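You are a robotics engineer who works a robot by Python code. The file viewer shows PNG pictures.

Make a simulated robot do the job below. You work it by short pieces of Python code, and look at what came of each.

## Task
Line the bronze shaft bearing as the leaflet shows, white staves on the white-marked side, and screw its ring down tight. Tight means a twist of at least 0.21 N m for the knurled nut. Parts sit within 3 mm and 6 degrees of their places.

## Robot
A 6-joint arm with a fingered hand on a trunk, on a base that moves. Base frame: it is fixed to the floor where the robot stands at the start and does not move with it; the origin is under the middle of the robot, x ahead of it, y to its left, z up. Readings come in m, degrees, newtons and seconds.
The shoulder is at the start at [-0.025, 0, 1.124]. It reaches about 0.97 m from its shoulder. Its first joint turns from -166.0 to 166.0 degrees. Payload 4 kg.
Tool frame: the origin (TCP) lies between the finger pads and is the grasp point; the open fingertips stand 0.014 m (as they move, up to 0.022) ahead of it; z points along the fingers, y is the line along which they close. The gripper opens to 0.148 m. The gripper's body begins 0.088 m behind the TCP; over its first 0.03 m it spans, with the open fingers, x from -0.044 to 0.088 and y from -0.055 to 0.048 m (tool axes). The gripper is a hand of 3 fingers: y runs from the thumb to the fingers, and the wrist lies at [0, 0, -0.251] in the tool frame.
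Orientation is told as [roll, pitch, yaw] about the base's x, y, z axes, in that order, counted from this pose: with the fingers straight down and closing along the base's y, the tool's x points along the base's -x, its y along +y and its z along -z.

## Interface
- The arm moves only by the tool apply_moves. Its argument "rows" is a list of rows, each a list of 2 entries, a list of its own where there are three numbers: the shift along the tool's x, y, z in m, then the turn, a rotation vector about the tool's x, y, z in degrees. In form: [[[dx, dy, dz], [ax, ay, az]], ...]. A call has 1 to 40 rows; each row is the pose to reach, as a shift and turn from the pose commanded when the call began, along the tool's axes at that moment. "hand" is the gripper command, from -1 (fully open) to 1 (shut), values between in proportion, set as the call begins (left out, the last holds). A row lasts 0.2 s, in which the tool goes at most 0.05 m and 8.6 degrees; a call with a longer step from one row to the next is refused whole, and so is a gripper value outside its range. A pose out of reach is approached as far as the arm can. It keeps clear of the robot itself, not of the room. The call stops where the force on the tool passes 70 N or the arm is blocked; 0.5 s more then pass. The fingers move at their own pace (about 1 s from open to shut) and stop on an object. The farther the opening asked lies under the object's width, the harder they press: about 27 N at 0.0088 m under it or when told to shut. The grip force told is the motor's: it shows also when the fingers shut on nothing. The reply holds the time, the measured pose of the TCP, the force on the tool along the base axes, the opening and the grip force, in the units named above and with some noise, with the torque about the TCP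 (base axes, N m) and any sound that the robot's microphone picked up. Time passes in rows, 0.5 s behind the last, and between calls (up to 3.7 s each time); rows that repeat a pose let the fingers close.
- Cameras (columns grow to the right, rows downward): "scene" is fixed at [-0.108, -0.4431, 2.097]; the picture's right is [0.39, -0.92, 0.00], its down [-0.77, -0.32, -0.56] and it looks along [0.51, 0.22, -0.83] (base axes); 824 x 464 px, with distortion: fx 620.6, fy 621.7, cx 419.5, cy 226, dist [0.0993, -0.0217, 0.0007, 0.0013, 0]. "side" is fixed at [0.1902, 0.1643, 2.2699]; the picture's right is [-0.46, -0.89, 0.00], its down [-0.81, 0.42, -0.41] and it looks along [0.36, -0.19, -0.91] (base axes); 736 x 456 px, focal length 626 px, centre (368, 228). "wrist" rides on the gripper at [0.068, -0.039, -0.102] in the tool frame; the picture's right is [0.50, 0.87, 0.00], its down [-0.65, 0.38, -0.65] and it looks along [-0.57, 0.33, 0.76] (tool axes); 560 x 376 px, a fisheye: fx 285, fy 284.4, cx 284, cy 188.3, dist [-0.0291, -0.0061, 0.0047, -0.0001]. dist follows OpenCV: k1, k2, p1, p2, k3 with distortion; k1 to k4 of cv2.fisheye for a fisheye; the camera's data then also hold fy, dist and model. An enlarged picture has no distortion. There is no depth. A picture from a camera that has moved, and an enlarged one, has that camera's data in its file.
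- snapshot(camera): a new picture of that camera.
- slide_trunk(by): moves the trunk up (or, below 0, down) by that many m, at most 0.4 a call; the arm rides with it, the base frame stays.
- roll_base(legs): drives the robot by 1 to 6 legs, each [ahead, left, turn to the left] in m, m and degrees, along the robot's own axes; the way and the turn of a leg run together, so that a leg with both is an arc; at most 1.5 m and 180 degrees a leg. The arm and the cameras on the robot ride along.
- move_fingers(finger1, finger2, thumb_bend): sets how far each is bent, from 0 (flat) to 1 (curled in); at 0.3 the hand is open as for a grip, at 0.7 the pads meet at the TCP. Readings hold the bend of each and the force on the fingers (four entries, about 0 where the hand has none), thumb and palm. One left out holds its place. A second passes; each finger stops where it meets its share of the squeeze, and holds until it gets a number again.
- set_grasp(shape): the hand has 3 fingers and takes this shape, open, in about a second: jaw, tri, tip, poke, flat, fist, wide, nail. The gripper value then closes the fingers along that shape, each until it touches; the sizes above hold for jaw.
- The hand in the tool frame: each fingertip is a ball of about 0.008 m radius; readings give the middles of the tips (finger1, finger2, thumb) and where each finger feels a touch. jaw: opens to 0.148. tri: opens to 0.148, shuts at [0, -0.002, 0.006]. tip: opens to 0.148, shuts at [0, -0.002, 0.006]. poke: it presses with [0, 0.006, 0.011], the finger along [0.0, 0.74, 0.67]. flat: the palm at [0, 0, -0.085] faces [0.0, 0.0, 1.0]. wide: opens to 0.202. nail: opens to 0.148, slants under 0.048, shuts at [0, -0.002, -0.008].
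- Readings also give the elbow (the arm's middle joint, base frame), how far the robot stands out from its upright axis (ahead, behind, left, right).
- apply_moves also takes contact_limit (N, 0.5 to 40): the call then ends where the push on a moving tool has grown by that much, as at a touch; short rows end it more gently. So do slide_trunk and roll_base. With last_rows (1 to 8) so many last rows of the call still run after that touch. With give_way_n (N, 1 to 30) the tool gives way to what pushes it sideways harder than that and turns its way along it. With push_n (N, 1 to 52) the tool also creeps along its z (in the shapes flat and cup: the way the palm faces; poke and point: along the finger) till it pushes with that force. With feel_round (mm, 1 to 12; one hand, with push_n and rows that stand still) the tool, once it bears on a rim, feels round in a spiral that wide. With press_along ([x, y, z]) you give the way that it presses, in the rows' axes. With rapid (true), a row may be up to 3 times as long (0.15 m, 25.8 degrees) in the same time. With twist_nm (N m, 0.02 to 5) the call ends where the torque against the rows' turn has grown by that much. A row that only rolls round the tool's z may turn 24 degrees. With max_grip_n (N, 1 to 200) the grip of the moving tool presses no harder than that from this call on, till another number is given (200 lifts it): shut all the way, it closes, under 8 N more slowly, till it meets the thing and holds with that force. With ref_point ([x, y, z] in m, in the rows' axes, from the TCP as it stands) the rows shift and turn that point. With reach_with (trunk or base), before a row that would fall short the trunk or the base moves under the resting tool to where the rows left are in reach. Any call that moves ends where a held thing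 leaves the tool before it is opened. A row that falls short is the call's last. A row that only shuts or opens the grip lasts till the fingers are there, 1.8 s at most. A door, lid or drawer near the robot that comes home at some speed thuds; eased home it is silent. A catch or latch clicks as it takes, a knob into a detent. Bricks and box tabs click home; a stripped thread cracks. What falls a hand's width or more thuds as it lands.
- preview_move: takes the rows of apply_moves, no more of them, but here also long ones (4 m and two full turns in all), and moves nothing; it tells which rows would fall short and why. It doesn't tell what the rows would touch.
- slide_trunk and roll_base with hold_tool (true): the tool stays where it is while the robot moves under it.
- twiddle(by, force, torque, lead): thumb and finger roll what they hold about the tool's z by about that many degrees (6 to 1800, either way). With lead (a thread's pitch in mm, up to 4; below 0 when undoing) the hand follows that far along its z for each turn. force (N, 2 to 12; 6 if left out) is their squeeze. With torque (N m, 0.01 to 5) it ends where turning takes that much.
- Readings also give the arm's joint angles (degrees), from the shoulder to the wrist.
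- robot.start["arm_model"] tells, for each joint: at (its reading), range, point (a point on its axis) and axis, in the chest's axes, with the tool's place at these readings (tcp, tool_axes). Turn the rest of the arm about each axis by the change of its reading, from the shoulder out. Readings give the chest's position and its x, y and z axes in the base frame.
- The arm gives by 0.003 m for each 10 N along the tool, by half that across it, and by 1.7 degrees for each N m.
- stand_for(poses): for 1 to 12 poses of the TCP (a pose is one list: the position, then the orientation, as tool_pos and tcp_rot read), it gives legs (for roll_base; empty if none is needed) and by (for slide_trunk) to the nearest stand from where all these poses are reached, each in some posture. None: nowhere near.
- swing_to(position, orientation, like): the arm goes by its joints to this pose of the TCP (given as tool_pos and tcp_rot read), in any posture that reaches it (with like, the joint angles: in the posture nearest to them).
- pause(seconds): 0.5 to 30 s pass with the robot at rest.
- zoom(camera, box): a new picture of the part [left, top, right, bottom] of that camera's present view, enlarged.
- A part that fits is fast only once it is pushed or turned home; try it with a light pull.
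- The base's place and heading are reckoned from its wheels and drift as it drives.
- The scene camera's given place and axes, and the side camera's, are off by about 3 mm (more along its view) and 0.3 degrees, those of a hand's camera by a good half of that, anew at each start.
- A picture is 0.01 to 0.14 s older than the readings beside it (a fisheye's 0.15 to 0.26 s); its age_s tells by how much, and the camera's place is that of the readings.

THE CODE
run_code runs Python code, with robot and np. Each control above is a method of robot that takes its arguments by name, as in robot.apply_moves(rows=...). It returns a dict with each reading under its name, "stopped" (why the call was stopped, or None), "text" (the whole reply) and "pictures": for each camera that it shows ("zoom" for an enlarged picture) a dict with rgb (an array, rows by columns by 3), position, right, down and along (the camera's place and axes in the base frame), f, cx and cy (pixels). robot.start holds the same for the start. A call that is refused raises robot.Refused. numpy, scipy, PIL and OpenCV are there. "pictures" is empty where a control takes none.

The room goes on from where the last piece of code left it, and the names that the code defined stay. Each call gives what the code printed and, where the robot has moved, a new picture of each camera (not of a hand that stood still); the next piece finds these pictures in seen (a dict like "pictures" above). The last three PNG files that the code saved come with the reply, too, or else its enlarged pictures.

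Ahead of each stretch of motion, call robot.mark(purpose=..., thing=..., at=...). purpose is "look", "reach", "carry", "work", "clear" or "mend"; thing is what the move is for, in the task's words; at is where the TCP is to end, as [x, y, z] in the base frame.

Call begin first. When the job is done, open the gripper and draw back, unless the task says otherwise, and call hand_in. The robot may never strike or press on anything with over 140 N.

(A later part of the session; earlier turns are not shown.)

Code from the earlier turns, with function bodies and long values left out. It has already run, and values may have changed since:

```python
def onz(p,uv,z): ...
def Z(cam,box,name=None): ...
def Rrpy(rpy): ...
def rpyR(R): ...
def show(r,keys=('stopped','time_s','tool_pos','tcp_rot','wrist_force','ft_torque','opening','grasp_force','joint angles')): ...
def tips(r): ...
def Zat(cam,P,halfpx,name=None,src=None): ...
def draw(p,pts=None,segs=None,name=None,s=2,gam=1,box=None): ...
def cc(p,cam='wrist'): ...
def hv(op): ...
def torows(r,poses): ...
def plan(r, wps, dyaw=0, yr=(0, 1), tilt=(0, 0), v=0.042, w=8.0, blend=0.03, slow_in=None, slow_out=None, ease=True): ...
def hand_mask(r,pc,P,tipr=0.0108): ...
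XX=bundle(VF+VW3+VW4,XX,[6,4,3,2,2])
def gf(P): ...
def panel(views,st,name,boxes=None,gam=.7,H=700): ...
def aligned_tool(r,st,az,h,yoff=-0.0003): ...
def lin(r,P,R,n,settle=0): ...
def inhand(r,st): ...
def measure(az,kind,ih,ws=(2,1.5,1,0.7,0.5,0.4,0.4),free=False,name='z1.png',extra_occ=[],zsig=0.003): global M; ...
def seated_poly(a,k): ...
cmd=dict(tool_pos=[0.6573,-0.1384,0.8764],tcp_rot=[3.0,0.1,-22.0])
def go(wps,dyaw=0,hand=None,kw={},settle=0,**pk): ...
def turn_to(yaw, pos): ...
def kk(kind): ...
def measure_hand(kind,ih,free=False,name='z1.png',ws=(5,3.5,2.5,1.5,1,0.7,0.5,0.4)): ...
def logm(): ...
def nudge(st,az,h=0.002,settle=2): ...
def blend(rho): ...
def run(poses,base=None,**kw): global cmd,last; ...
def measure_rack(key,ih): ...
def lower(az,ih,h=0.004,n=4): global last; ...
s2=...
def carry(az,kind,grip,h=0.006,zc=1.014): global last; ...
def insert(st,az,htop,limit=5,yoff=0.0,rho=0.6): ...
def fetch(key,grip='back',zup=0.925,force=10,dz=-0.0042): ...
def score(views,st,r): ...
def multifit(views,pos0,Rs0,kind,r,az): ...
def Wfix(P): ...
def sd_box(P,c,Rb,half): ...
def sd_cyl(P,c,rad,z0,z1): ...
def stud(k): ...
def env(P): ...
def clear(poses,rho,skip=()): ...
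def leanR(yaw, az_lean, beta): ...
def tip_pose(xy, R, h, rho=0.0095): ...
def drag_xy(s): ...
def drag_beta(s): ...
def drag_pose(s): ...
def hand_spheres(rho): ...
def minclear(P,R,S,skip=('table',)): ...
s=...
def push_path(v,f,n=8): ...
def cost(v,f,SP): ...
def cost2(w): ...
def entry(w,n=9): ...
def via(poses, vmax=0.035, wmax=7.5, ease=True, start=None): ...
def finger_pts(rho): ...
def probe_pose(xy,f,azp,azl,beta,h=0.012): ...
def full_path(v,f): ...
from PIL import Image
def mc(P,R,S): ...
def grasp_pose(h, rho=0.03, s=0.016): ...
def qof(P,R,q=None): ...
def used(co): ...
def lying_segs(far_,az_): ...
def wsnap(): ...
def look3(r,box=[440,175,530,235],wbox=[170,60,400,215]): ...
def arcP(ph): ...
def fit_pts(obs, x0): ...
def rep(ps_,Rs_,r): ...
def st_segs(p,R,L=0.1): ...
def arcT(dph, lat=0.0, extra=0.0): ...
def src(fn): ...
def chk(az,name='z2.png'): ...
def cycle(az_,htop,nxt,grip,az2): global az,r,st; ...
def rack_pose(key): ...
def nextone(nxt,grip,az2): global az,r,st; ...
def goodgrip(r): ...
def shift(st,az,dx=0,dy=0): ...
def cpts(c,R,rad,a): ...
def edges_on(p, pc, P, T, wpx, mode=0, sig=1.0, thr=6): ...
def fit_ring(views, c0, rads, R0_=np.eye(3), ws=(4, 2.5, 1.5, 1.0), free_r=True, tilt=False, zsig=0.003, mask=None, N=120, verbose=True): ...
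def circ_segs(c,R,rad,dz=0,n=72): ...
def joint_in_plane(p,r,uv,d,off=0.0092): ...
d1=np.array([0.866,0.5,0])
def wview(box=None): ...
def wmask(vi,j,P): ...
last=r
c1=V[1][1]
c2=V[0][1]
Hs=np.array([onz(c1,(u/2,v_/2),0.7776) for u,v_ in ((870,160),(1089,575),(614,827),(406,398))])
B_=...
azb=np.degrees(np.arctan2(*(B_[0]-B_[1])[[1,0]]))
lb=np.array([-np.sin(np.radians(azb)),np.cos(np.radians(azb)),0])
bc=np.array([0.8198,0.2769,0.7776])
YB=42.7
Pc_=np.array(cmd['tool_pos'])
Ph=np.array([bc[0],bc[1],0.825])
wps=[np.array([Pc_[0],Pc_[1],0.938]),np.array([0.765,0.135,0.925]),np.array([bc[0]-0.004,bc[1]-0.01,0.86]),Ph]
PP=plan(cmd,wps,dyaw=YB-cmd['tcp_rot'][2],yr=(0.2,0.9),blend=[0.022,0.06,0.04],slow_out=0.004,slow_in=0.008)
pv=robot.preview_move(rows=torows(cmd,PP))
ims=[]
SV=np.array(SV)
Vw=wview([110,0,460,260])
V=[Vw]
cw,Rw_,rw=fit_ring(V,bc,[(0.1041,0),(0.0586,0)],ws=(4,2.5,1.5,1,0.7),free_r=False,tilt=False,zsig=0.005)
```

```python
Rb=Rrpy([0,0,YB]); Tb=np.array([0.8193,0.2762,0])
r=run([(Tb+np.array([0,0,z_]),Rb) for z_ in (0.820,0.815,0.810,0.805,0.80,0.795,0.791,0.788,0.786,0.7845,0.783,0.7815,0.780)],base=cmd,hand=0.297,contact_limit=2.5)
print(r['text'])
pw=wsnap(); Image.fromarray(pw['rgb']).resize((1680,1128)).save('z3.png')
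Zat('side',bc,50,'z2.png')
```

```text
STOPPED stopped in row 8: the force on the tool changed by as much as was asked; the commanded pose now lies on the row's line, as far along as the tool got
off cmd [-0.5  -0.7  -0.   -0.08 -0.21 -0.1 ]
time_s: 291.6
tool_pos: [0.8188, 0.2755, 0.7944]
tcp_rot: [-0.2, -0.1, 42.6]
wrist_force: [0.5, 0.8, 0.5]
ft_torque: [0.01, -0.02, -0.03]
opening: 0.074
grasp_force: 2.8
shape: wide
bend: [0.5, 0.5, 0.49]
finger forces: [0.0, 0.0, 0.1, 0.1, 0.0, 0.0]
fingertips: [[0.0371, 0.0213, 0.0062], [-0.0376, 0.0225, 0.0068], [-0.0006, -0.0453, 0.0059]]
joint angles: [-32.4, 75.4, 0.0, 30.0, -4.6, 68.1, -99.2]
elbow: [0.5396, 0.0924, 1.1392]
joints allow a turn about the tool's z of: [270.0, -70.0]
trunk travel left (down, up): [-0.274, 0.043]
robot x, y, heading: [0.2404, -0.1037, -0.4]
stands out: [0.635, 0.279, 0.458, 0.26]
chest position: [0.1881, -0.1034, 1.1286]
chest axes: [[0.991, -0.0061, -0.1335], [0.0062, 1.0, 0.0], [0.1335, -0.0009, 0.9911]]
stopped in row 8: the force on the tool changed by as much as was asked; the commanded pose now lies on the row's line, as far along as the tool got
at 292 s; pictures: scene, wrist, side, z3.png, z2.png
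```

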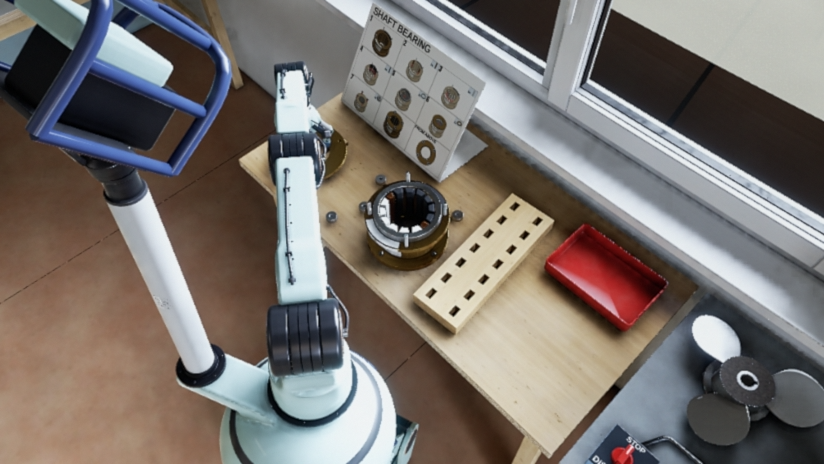

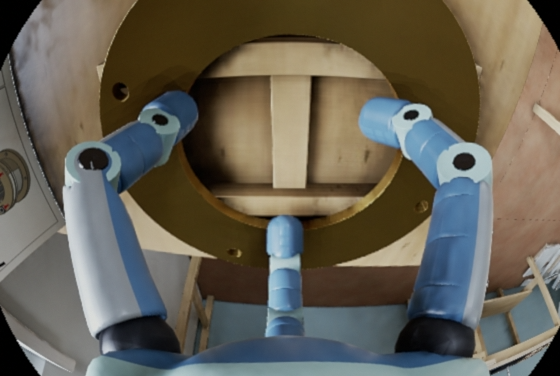

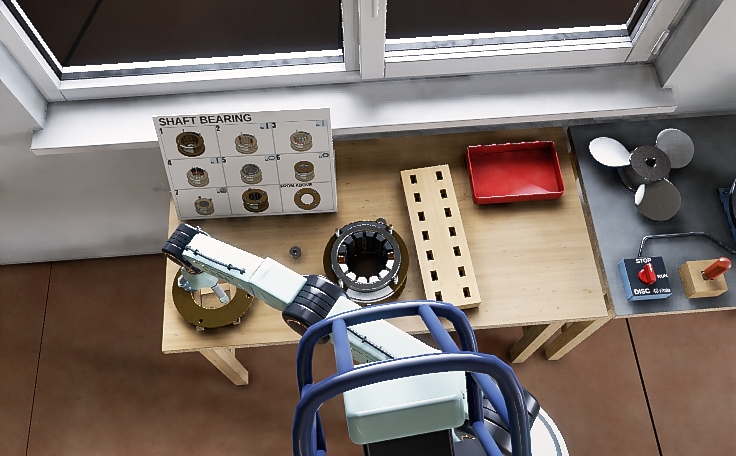

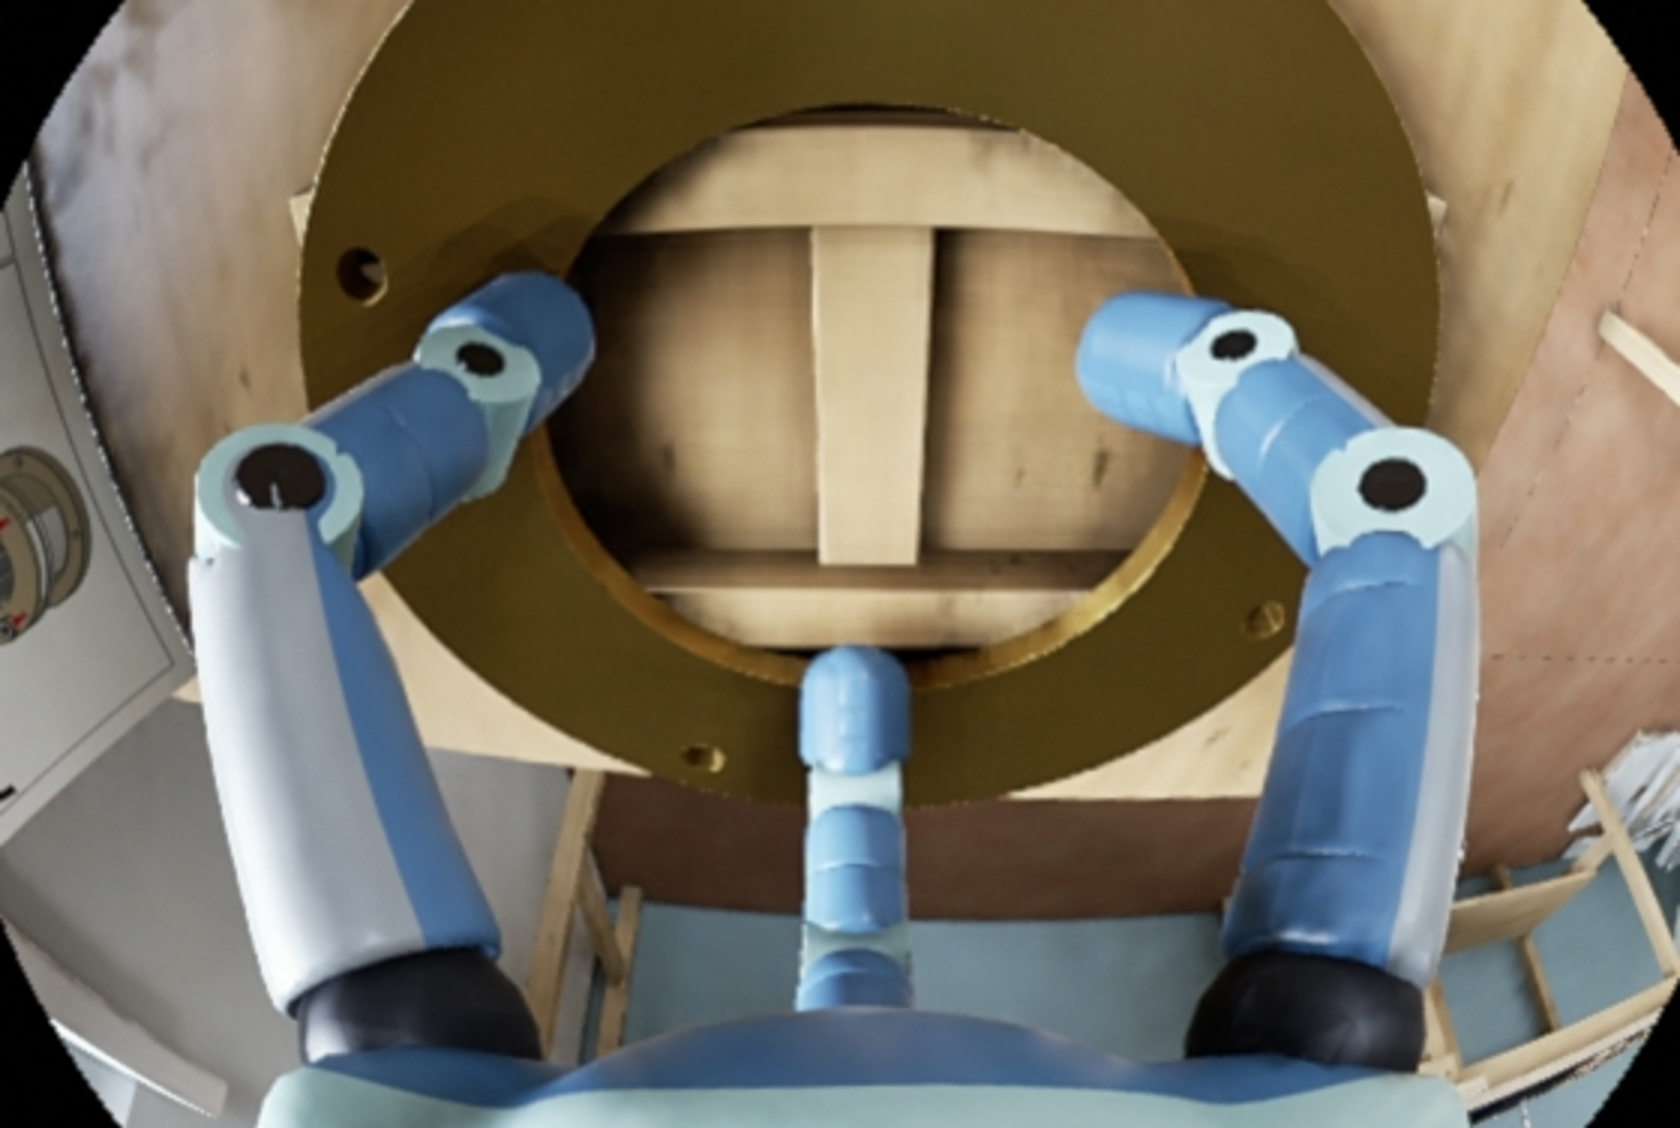

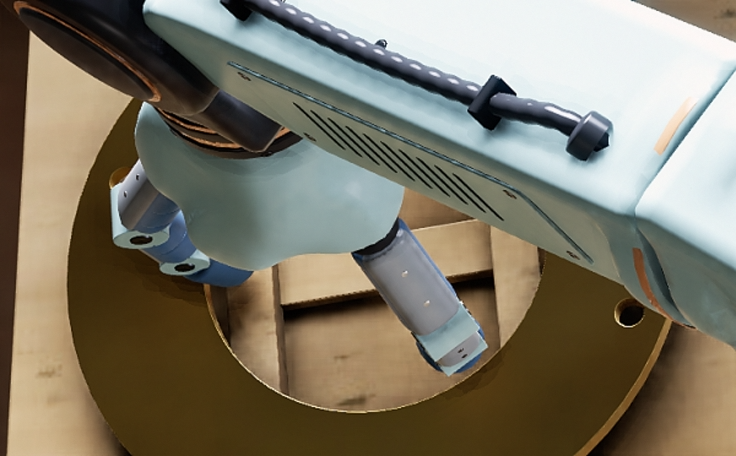

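```python
pw=wsnap(); Image.fromarray(pw['rgb']).resize((1680,1128)).save('z3.png')
for uv in ((1233,344),(1392,483)): print('f1',joint_in_plane(pw,r,(uv[0]/3,uv[1]/3),d1))
Vw=wview([110,0,460,280]); V=[Vw]
def wm(vi,j,P): return np.array(hand_mask(last,V[vi][1],P))
cw,Rw_,rw=fit_ring(V,bc,[(0.1041,0),(0.0586,0)],ws=(3,2,1.5,1,0.7),free_r=False,tilt=False,zsig=0.005,mask=wm)
print('ring minus TCP',1000*(cw-np.array(last['tool_pos'])),'cmd',cmd)
```

```text
f1 [ 0.0591 -0.0134]
f1 [ 0.064  -0.0457]
ring [0.8207 0.2783 0.7773] tilt [ 0. -0.] radii [0.1041 0.0586] [(25, 0.16), (10, 0.31)]
ring minus TCP [  1.8696   2.7612 -17.0686] cmd {'tool_pos': array([0.8192, 0.2761, 0.7944]), 'tcp_rot': array([-0.03 , -0.015, 42.685])}
at 292 s; pictures: z3.png
```

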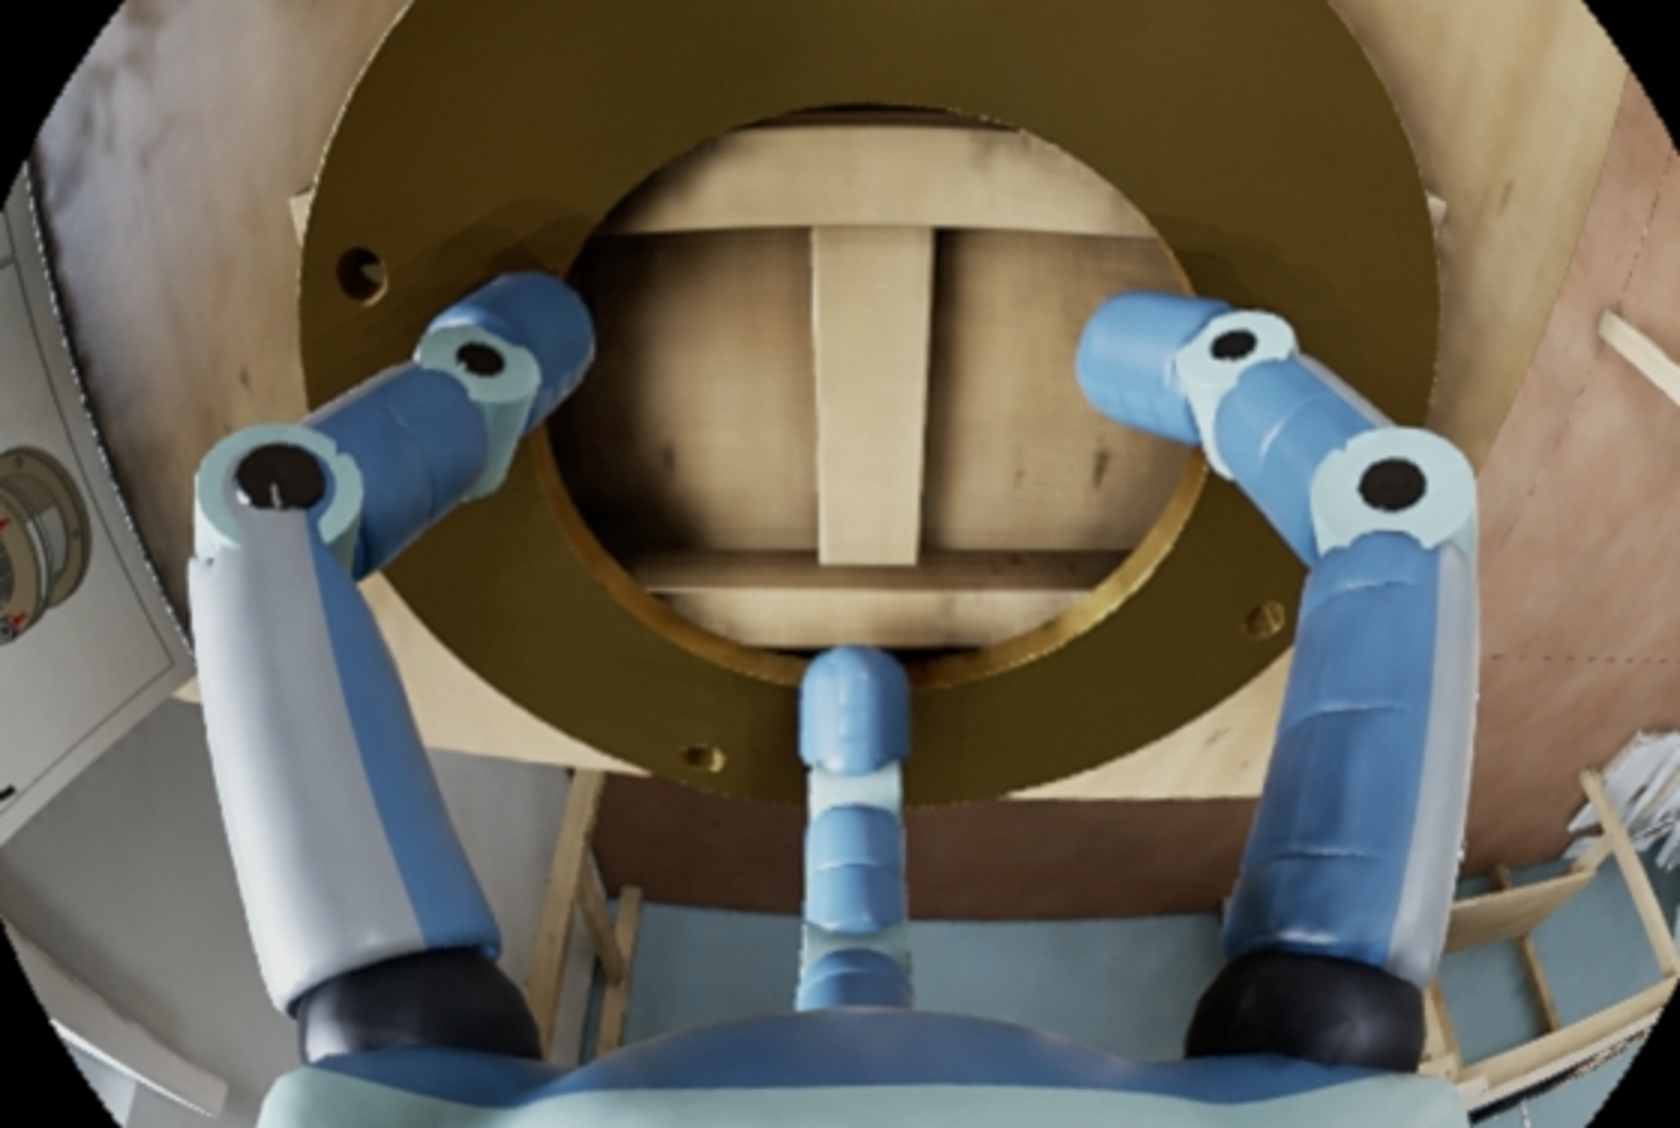

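```python
r=run([(Tb+np.array([0,0,z_]),Rb) for z_ in (0.801,0.807)],base=cmd)
r=robot.set_grasp(shape='flat'); last=r
print(r['text'])
pw=wsnap(); Image.fromarray(pw['rgb']).resize((1680,1128)).save('z3.png')
Zat('side',bc,50,'z2.png')
```

```text
off cmd [ 1.1  -1.2   0.3  -0.01 -0.14 -0.1 ]
time_s: 293.3
tool_pos: [0.8204, 0.275, 0.8072]
tcp_rot: [-0.1, -0.1, 42.6]
wrist_force: [1.0, -0.6, 0.3]
ft_torque: [0.0, -0.03, 0.01]
opening: 0.0
grasp_force: 0.0
shape: flat
bend: [0.59, 0.59, 0.77]
finger forces: [0.1, 0.1, 0.0, 0.1, 0.1, 0.0]
fingertips: [[0.0152, 0.0138, 0.0143], [-0.0184, 0.0087, 0.0153], [0.0002, 0.0307, -0.0093]]
joint angles: [-32.4, 74.0, 0.0, 30.9, -4.5, 68.6, -99.2]
elbow: [0.5371, 0.0935, 1.1514]
trunk travel left (down, up): [-0.274, 0.043]
robot x, y, heading: [0.2405, -0.1037, -0.4]
stands out: [0.629, 0.279, 0.437, 0.26]
chest position: [0.1881, -0.1033, 1.1287]
chest axes: [[0.991, -0.0062, -0.1334], [0.0062, 1.0, 0.0], [0.1334, -0.0008, 0.9911]]
at 293 s; pictures: scene, wrist, side, z3.png, z2.png
```

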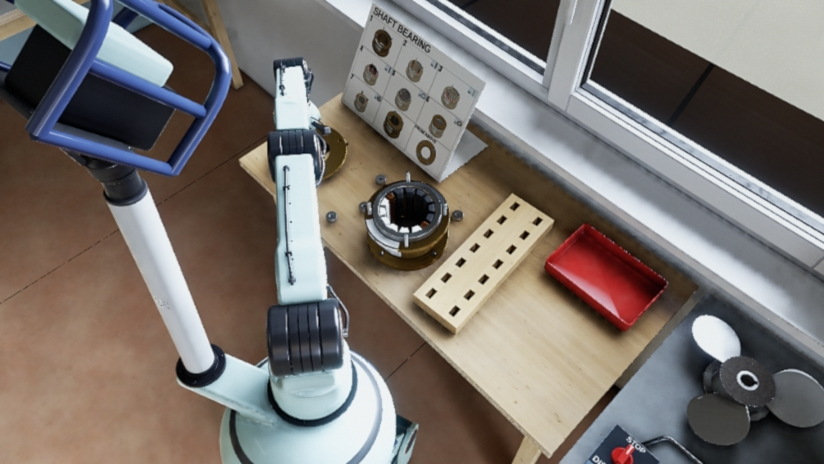

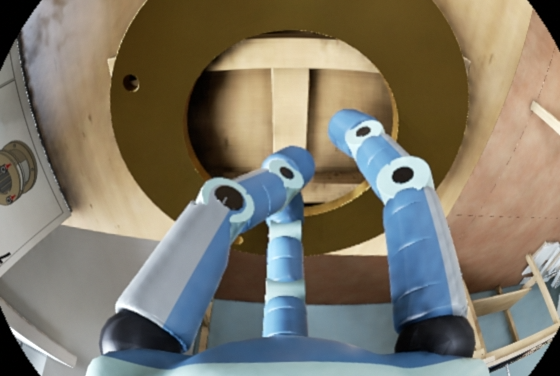

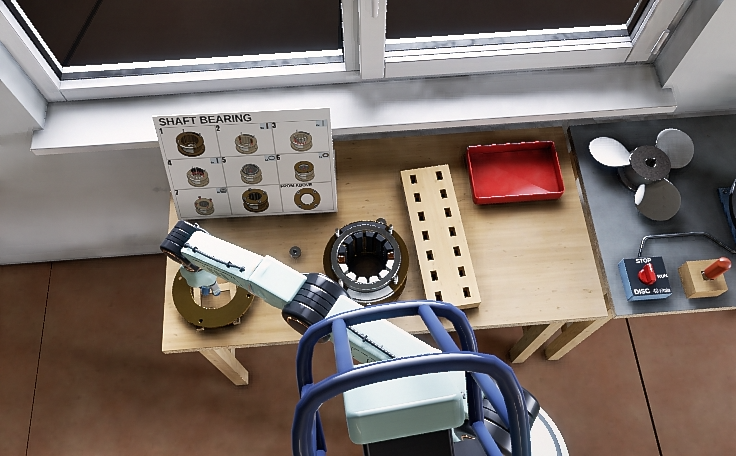

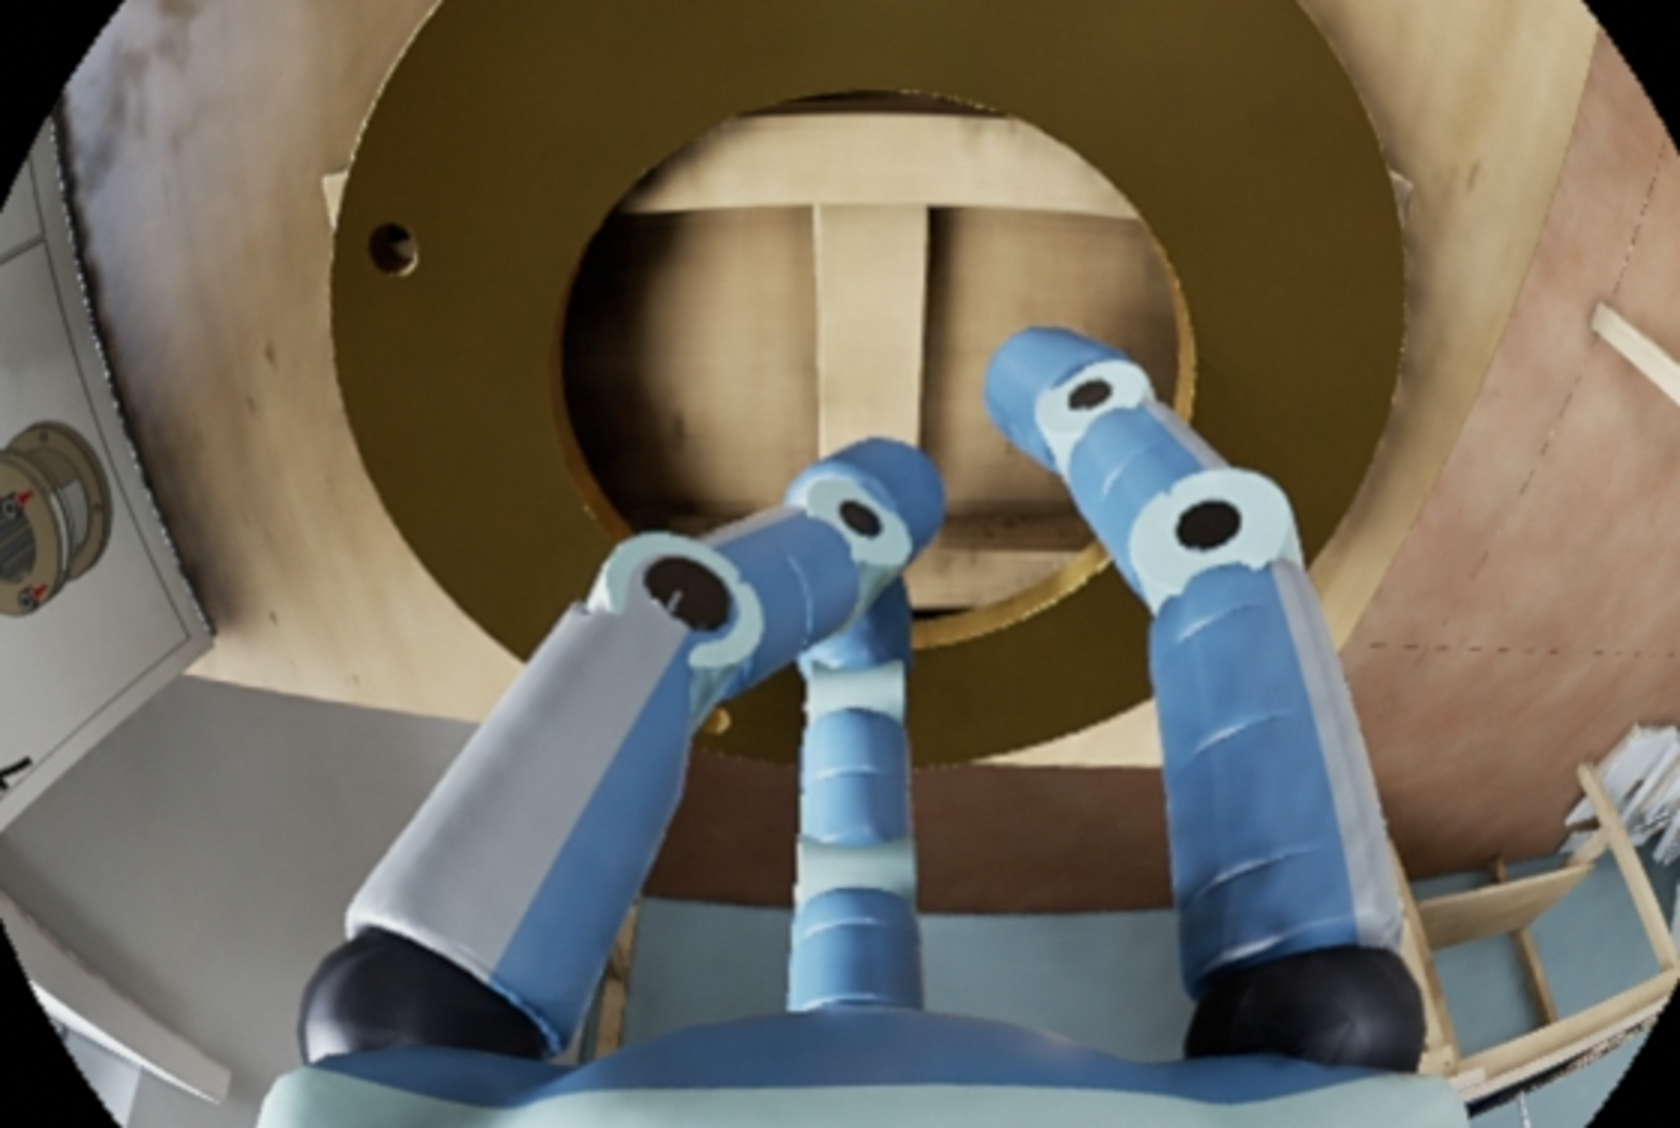

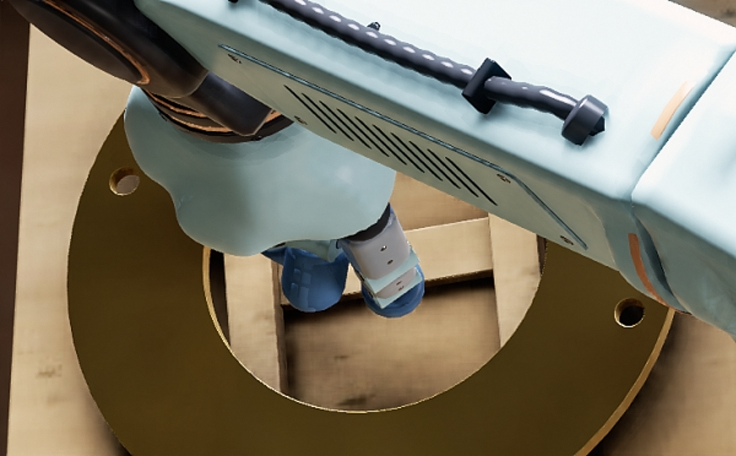

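```python
import inspect
print(cmd[0], rpyR(cmd[1]) if 'rpyR' in globals() else None)
print(last['text'])
for fn in [run,go,plan,via,tips,show,hv,Z,Zat,wsnap,wview]:
    try:
        print(src(fn))
    except Exception as e:
        print(fn,e)
s=robot.snapshot(camera='scene'); s2=robot.snapshot(camera='side'); s3=robot.snapshot(camera='wrist')
from PIL import Image
for n,x in (('scene',s),('side',s2),('wrist',s3)):
    Image.fromarray(x['pictures'][n]['rgb']).save(f'/tmp/{n}.png')
```

```text
Traceback (most recent call last):
  File "code166", line 2, in <module>
    print(cmd[0], rpyR(cmd[1]) if 'rpyR' in globals() else None)
          ~~~^^^
KeyError: 0
at 293 s; pictures: none, as the robot has not moved
```

```python
print(cmd)
print(last['text'])
for fn in [run,go,plan,via,tips,show,hv,Z,Zat,wsnap,wview]:
    try:
        print(src(fn))
    except Exception as e:
        print(fn,e)
s=robot.snapshot(camera='scene'); s2=robot.snapshot(camera='side'); s3=robot.snapshot(camera='wrist')
from PIL import Image
for n,x in (('scene',s),('side',s2),('wrist',s3)):
    Image.fromarray(x['pictures'][n]['rgb']).save(f'/tmp/{n}.png')
```

```text
{'tool_pos': array([0.8195, 0.276 , 0.807 ]), 'tcp_rot': array([-0.015, -0.015, 42.685])}
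time_s: 293.3
tool_pos: [0.8204, 0.275, 0.8072]
tcp_rot: [-0.1, -0.1, 42.6]
wrist_force: [1.0, -0.6, 0.3]
ft_torque: [0.0, -0.03, 0.01]
opening: 0.0
grasp_force: 0.0
shape: flat
bend: [0.59, 0.59, 0.77]
finger forces: [0.1, 0.1, 0.0, 0.1, 0.1, 0.0]
fingertips: [[0.0152, 0.0138, 0.0143], [-0.0184, 0.0087, 0.0153], [0.0002, 0.0307, -0.0093]]
joint angles: [-32.4, 74.0, 0.0, 30.9, -4.5, 68.6, -99.2]
elbow: [0.5371, 0.0935, 1.1514]
trunk travel left (down, up): [-0.274, 0.043]
robot x, y, heading: [0.2405, -0.1037, -0.4]
stands out: [0.629, 0.279, 0.437, 0.26]
chest position: [0.1881, -0.1033, 1.1287]
chest axes: [[0.991, -0.0062, -0.1334], [0.0062, 1.0, 0.0], [0.1334, -0.0008, 0.9911]]
torows base <_IF_TRUE> ;
 last poses () =>rows
 Rof cmd () =>Rc
 np array cmd tool_pos [] () =>pc
 robot apply_moves () rows rows kw =>last
 pc rows =>('x', 'pc')
 Rc np array x 0 [] () @ + <BACKWARD> ;
 =>x
 + =>('Ps', 'Rc')
 rows =>('x', 'Rc')
 Rot from_rotvec np radians x 1 [] () () as_matrix () @ <BACKWARD> ;
 =>x
 + =>Rs_
 Ps -1 [] Rs_ -1 [] =>('R', 'P')
 0.15 =>k
 np array last tool_pos [] () =>m
 push_n kw <_IF_TRUE> give_way_n kw <IF_FALSE> 1.0 =>k
 <_FORWARD> last stopped [] <IF_FALSE> print STOPPED last stopped [] () ;
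 1000000000.0 =>best
 0.15 =>k
 range len rows () () =>i
 1 + [] [] - =>d
 np clip i [] - d @ @ 1e-12 + / 0 1 () =>t
 [] t d * + =>q
 np linalg norm q m - () best bool(<=) <_IF_TRUE> <BACKWARD> np linalg norm q m - () =>best
 q 1 + [] =>('R', 'P')
 <BACKWARD> ;
 best 0.004 bool(>) <_IF_TRUE> contact_limit kw <IF_FALSE> 1.0 =>k
 Rot from_matrix Rof last () R T @ () as_rotvec () =>rv
 ERR append np r_ - 1000 * np degrees rv () [] () ;
 print off cmd ERR -1 [] round 2 () () ;
 dict - * + rpyR Rot from_rotvec rv k * () as_matrix () R @ () ('tool_pos', 'tcp_rot') =>cmd
 last ;
 =>x
 ;
 =>x

plan cmd pk =>poses
 dict kw () =>('k', 'poses')
 poses -1 [] settle * += =>poses
 hand <_IF_NONE> hand =>None
 len poses () 40 bool(>) <IF_FALSE> len poses () 2 // =>n
 run poses None n base cmd k ;
 None =>poses
 run poses base cmd k
np array r tool_pos [] float () wps =>a
 np array a float () <BACKWARD> ;
 =>a
 + =>('pts', 'pts')
 0 [] =>dense
 range 1 len pts () 1 - () =>i
 1 - i 2 + =>('a', 'b')
 =>c
 np ndim blend () <IF_FALSE> 1 - [] <_FORWARD> blend =>bl
 np linalg norm - () =>l1
 np linalg norm c b - () =>l2
 min bl l1 i 1 bool(==) <IF_FALSE> 0.95 <_FORWARD> 0.5 * () =>k1
 min bl l2 i len pts () 2 - bool(==) <IF_FALSE> 0.95 <_FORWARD> 0.5 * () =>k2
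 b - max l1 1e-09 () / k1 * + =>s
 b c b - max l2 1e-09 () / k2 * + =>e
 dense np linspace 0 1 15 () =>t
 1 t - 2 ** s * 2 t * 1 t - * b * + t t * e * + <BACKWARD> ;
 =>t
 += =>dense
 <BACKWARD> ;
 np array -1 [] + () =>dense
 np r_ 0 np cumsum np linalg norm np diff dense 0 ('axis',) 1 ('axis',) 1e-09 + () [] =>L
 np linspace 0 1 2001 () =>u
 np c_ range 3 () =>k
 np interp u L -1 [] * L dense None None k [] () <BACKWARD> ;
 =>k
 [] T =>P
 np clip u yr 0 [] - yr 1 [] yr 0 [] - / 0 1 () =>f
 f f * 3 2 f * - * =>f
 dyaw f * =>Y
 L -1 [] 2000 / =>ds
 np full 2000 v () =>vv
 u 1 None u None -1 + 2 / L -1 [] * =>sm
 ease <IF_FALSE> np minimum vv slow_out <_IF_TRUE> ;
 0.012 0.6 sm * + () =>vv
 np minimum vv slow_in <_IF_TRUE> ;
 0.006 0.45 L -1 [] sm - * + () =>vv
 np r_ 0 np cumsum np maximum ds vv / np abs np diff Y () () w / () () [] =>T
 max 1 int np ceil T -1 [] 1e-06 - () () () =>n
 np interp np arange 1 n 1 + () n / T -1 [] * T u () =>uu
 np array r tcp_rot [] float () =>r0
 Rof r () =>Rs
 Rot from_matrix Rs Rrpy 0 0 r0 2 [] () T @ () as_rotvec () =>tl0
 np radians tilt 0 [] tilt 1 [] 0 () =>tl1
 =>out
 uu =>a
 np interp a u f () =>g
 tl0 1 g - * tl1 g * + =>tl
 out append np array range 3 () =>k
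 np interp a u P None None k [] () <BACKWARD> ;
 =>k
 () Rot from_rotvec tl () as_matrix () Rrpy 0 0 r0 2 [] np interp a u Y () + () @ () ;
 <BACKWARD> ;
 out ;
 =>a
 ;
 =>t
 ;
 =>k
 ;
 =>k

start <_IF_TRUE> ;
 cmd =>st_
 np array st_ tool_pos [] poses =>('p', 'R')
 p <BACKWARD> ;
 =>R
 =>p
 + float () =>Ps
 Rot from_matrix Rof st_ () poses =>('p', 'R')
 R <BACKWARD> ;
 =>R
 =>p
 + () =>Rs
 np maximum np linalg norm np diff Ps 0 ('axis',) 1 ('axis',) vmax / np degrees Rs 1 None Rs None -1 inv () * magnitude () () wmax / () 1e-06 + =>d
 np r_ 0 np cumsum d () [] =>T
 np linspace 0 T -1 [] 400 () =>('u', 'ease')
 <IF_FALSE> np minimum 1 np minimum 0.3 0.6 u * + 0.18 0.5 T -1 [] u - * + () () <_FORWARD> np ones 400 () =>sp
 np r_ 0 np cumsum np diff u () sp 1 None sp None -1 + 2 / / () [] =>t
 int np ceil t -1 [] () () =>n
 np interp np arange 1 n 1 + () n / t -1 [] * () =>uu
 T -1 [] uu -1 =>None
 Slerp () =>sl
 uu =>a
 np array range 3 () =>k
 np interp a None None k [] () <BACKWARD> ;
 =>k
 () sl min a T -1 [] () () as_matrix () <BACKWARD> ;
 =>k
 =>a
 ;
 =>R
 =>p
 ;
 =>R
 =>p
 ;
 =>k
 ;
 =>k
 =>a

np array r fingertips [] () Rof r () T @ r tool_pos [] +
print keys =>('k', 'k')
 r get k () <BACKWARD> ;
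 =>k
 () ;
 ;
 =>k

float np clip 1 2 op * 0.148 / - -1 1 () ()
robot zoom =>b
 int round b () () <BACKWARD> ;
 =>b
 ('camera', 'box') pictures [] zoom [] =>p
 name <IF_FALSE> Image fromarray p rgb [] () save name () ;
 p ;
 =>b

src <_IF_TRUE> ;
 cur cam [] =>p
 proj () 0 [] =>('uv', 'p')
 rgb [] shape None 2 =>('H', 'W')
 halfpx =>('hx', 'halfpx')
 cam wrist bool(!=) <IF_FALSE> / <_FORWARD> 1 * =>hy
 np clip uv 0 [] hx - 0 W 2 hx * - () =>x0
 np clip uv 1 [] hy - 0 H 2 hy * - () =>y0
 Z 2 hx * + y0 2 hy * + name ()
robot snapshot wrist ('camera',) pictures [] wrist []
box <NOT_NONE> wsnap () <_FORWARD> robot zoom wrist box ('camera', 'box') pictures [] zoom [] =>p
 p cc p wrist ()
at 293 s; pictures: scene.png, side.png, wrist.png
```

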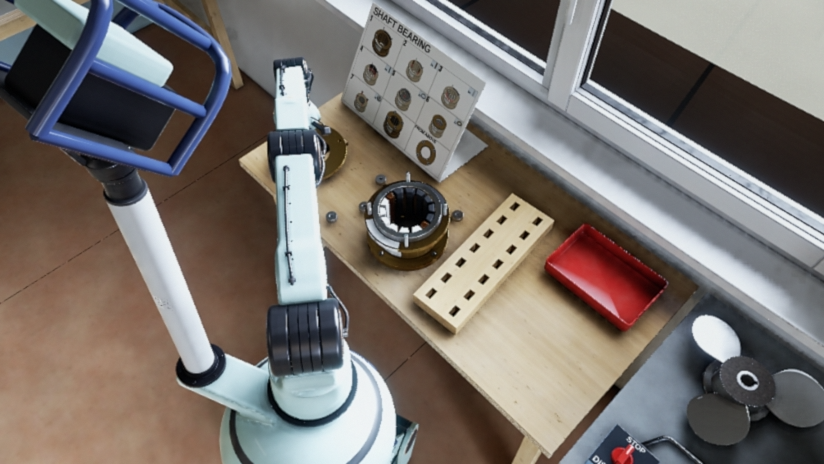

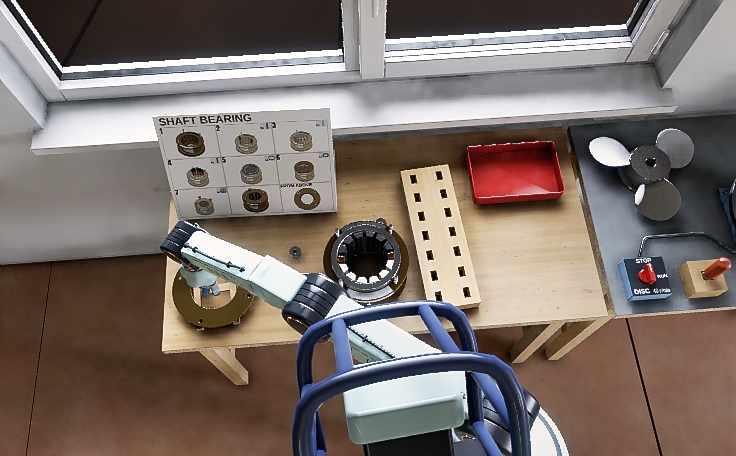

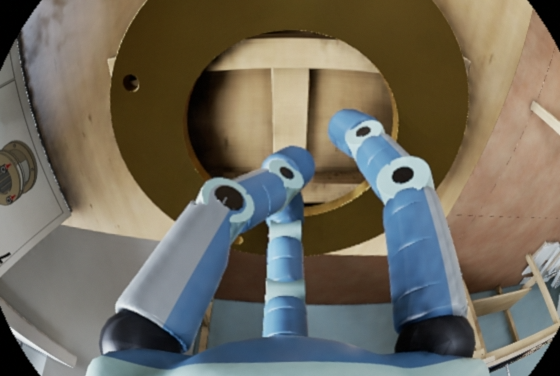

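```python
r=robot.pause(seconds=0.5); print(r['text'])
p=wsnap(); Image.fromarray(p['rgb']).resize((1120,752),Image.LANCZOS).save('/tmp/w.png')
Z('side',[150,230,290,350],'/tmp/s.png')
Z('scene',[270,90,380,200],'/tmp/c.png')
print(robot.start.keys())
```

```text
time_s: 293.8
tool_pos: [0.8204, 0.275, 0.8073]
tcp_rot: [-0.1, -0.1, 42.6]
wrist_force: [0.4, -0.6, 0.4]
mean force: [-0.68, 0.21, -0.06]
ft_torque: [-0.05, 0.01, -0.01]
opening: 0.142
grasp_force: 0.0
shape: flat
bend: [0.61, 0.61, 0.78]
finger forces: [0.1, 0.1, 0.0, 0.0, 0.1, 0.0]
fingertips: [[0.0119, 0.0121, 0.0144], [-0.0153, 0.0077, 0.0156], [-0.0001, 0.0344, -0.0109]]
joint angles: [-32.4, 74.0, 0.0, 30.9, -4.5, 68.6, -99.2]
elbow: [0.5371, 0.0935, 1.1514]
trunk travel left (down, up): [-0.274, 0.043]
robot x, y, heading: [0.2405, -0.1037, -0.4]
stands out: [0.629, 0.279, 0.437, 0.26]
chest position: [0.1881, -0.1033, 1.1287]
chest axes: [[0.991, -0.0062, -0.1335], [0.0062, 1.0, 0.0], [0.1335, -0.0008, 0.9911]]
dict_keys(['stopped', 'text', 'time_s', 'tool_pos', 'tcp_rot', 'wrist_force', 'ft_torque', 'opening', 'grasp_force', 'shape', 'bend', 'finger forces', 'fingertips', 'joint angles', 'elbow', 'trunk travel left (down, up)', 'robot x, y, heading', 'stands out', 'chest position', 'chest axes', 'pictures', 'arm_model'])
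at 294 s; pictures: scene, wrist, side, w.png, s.png, c.png
```

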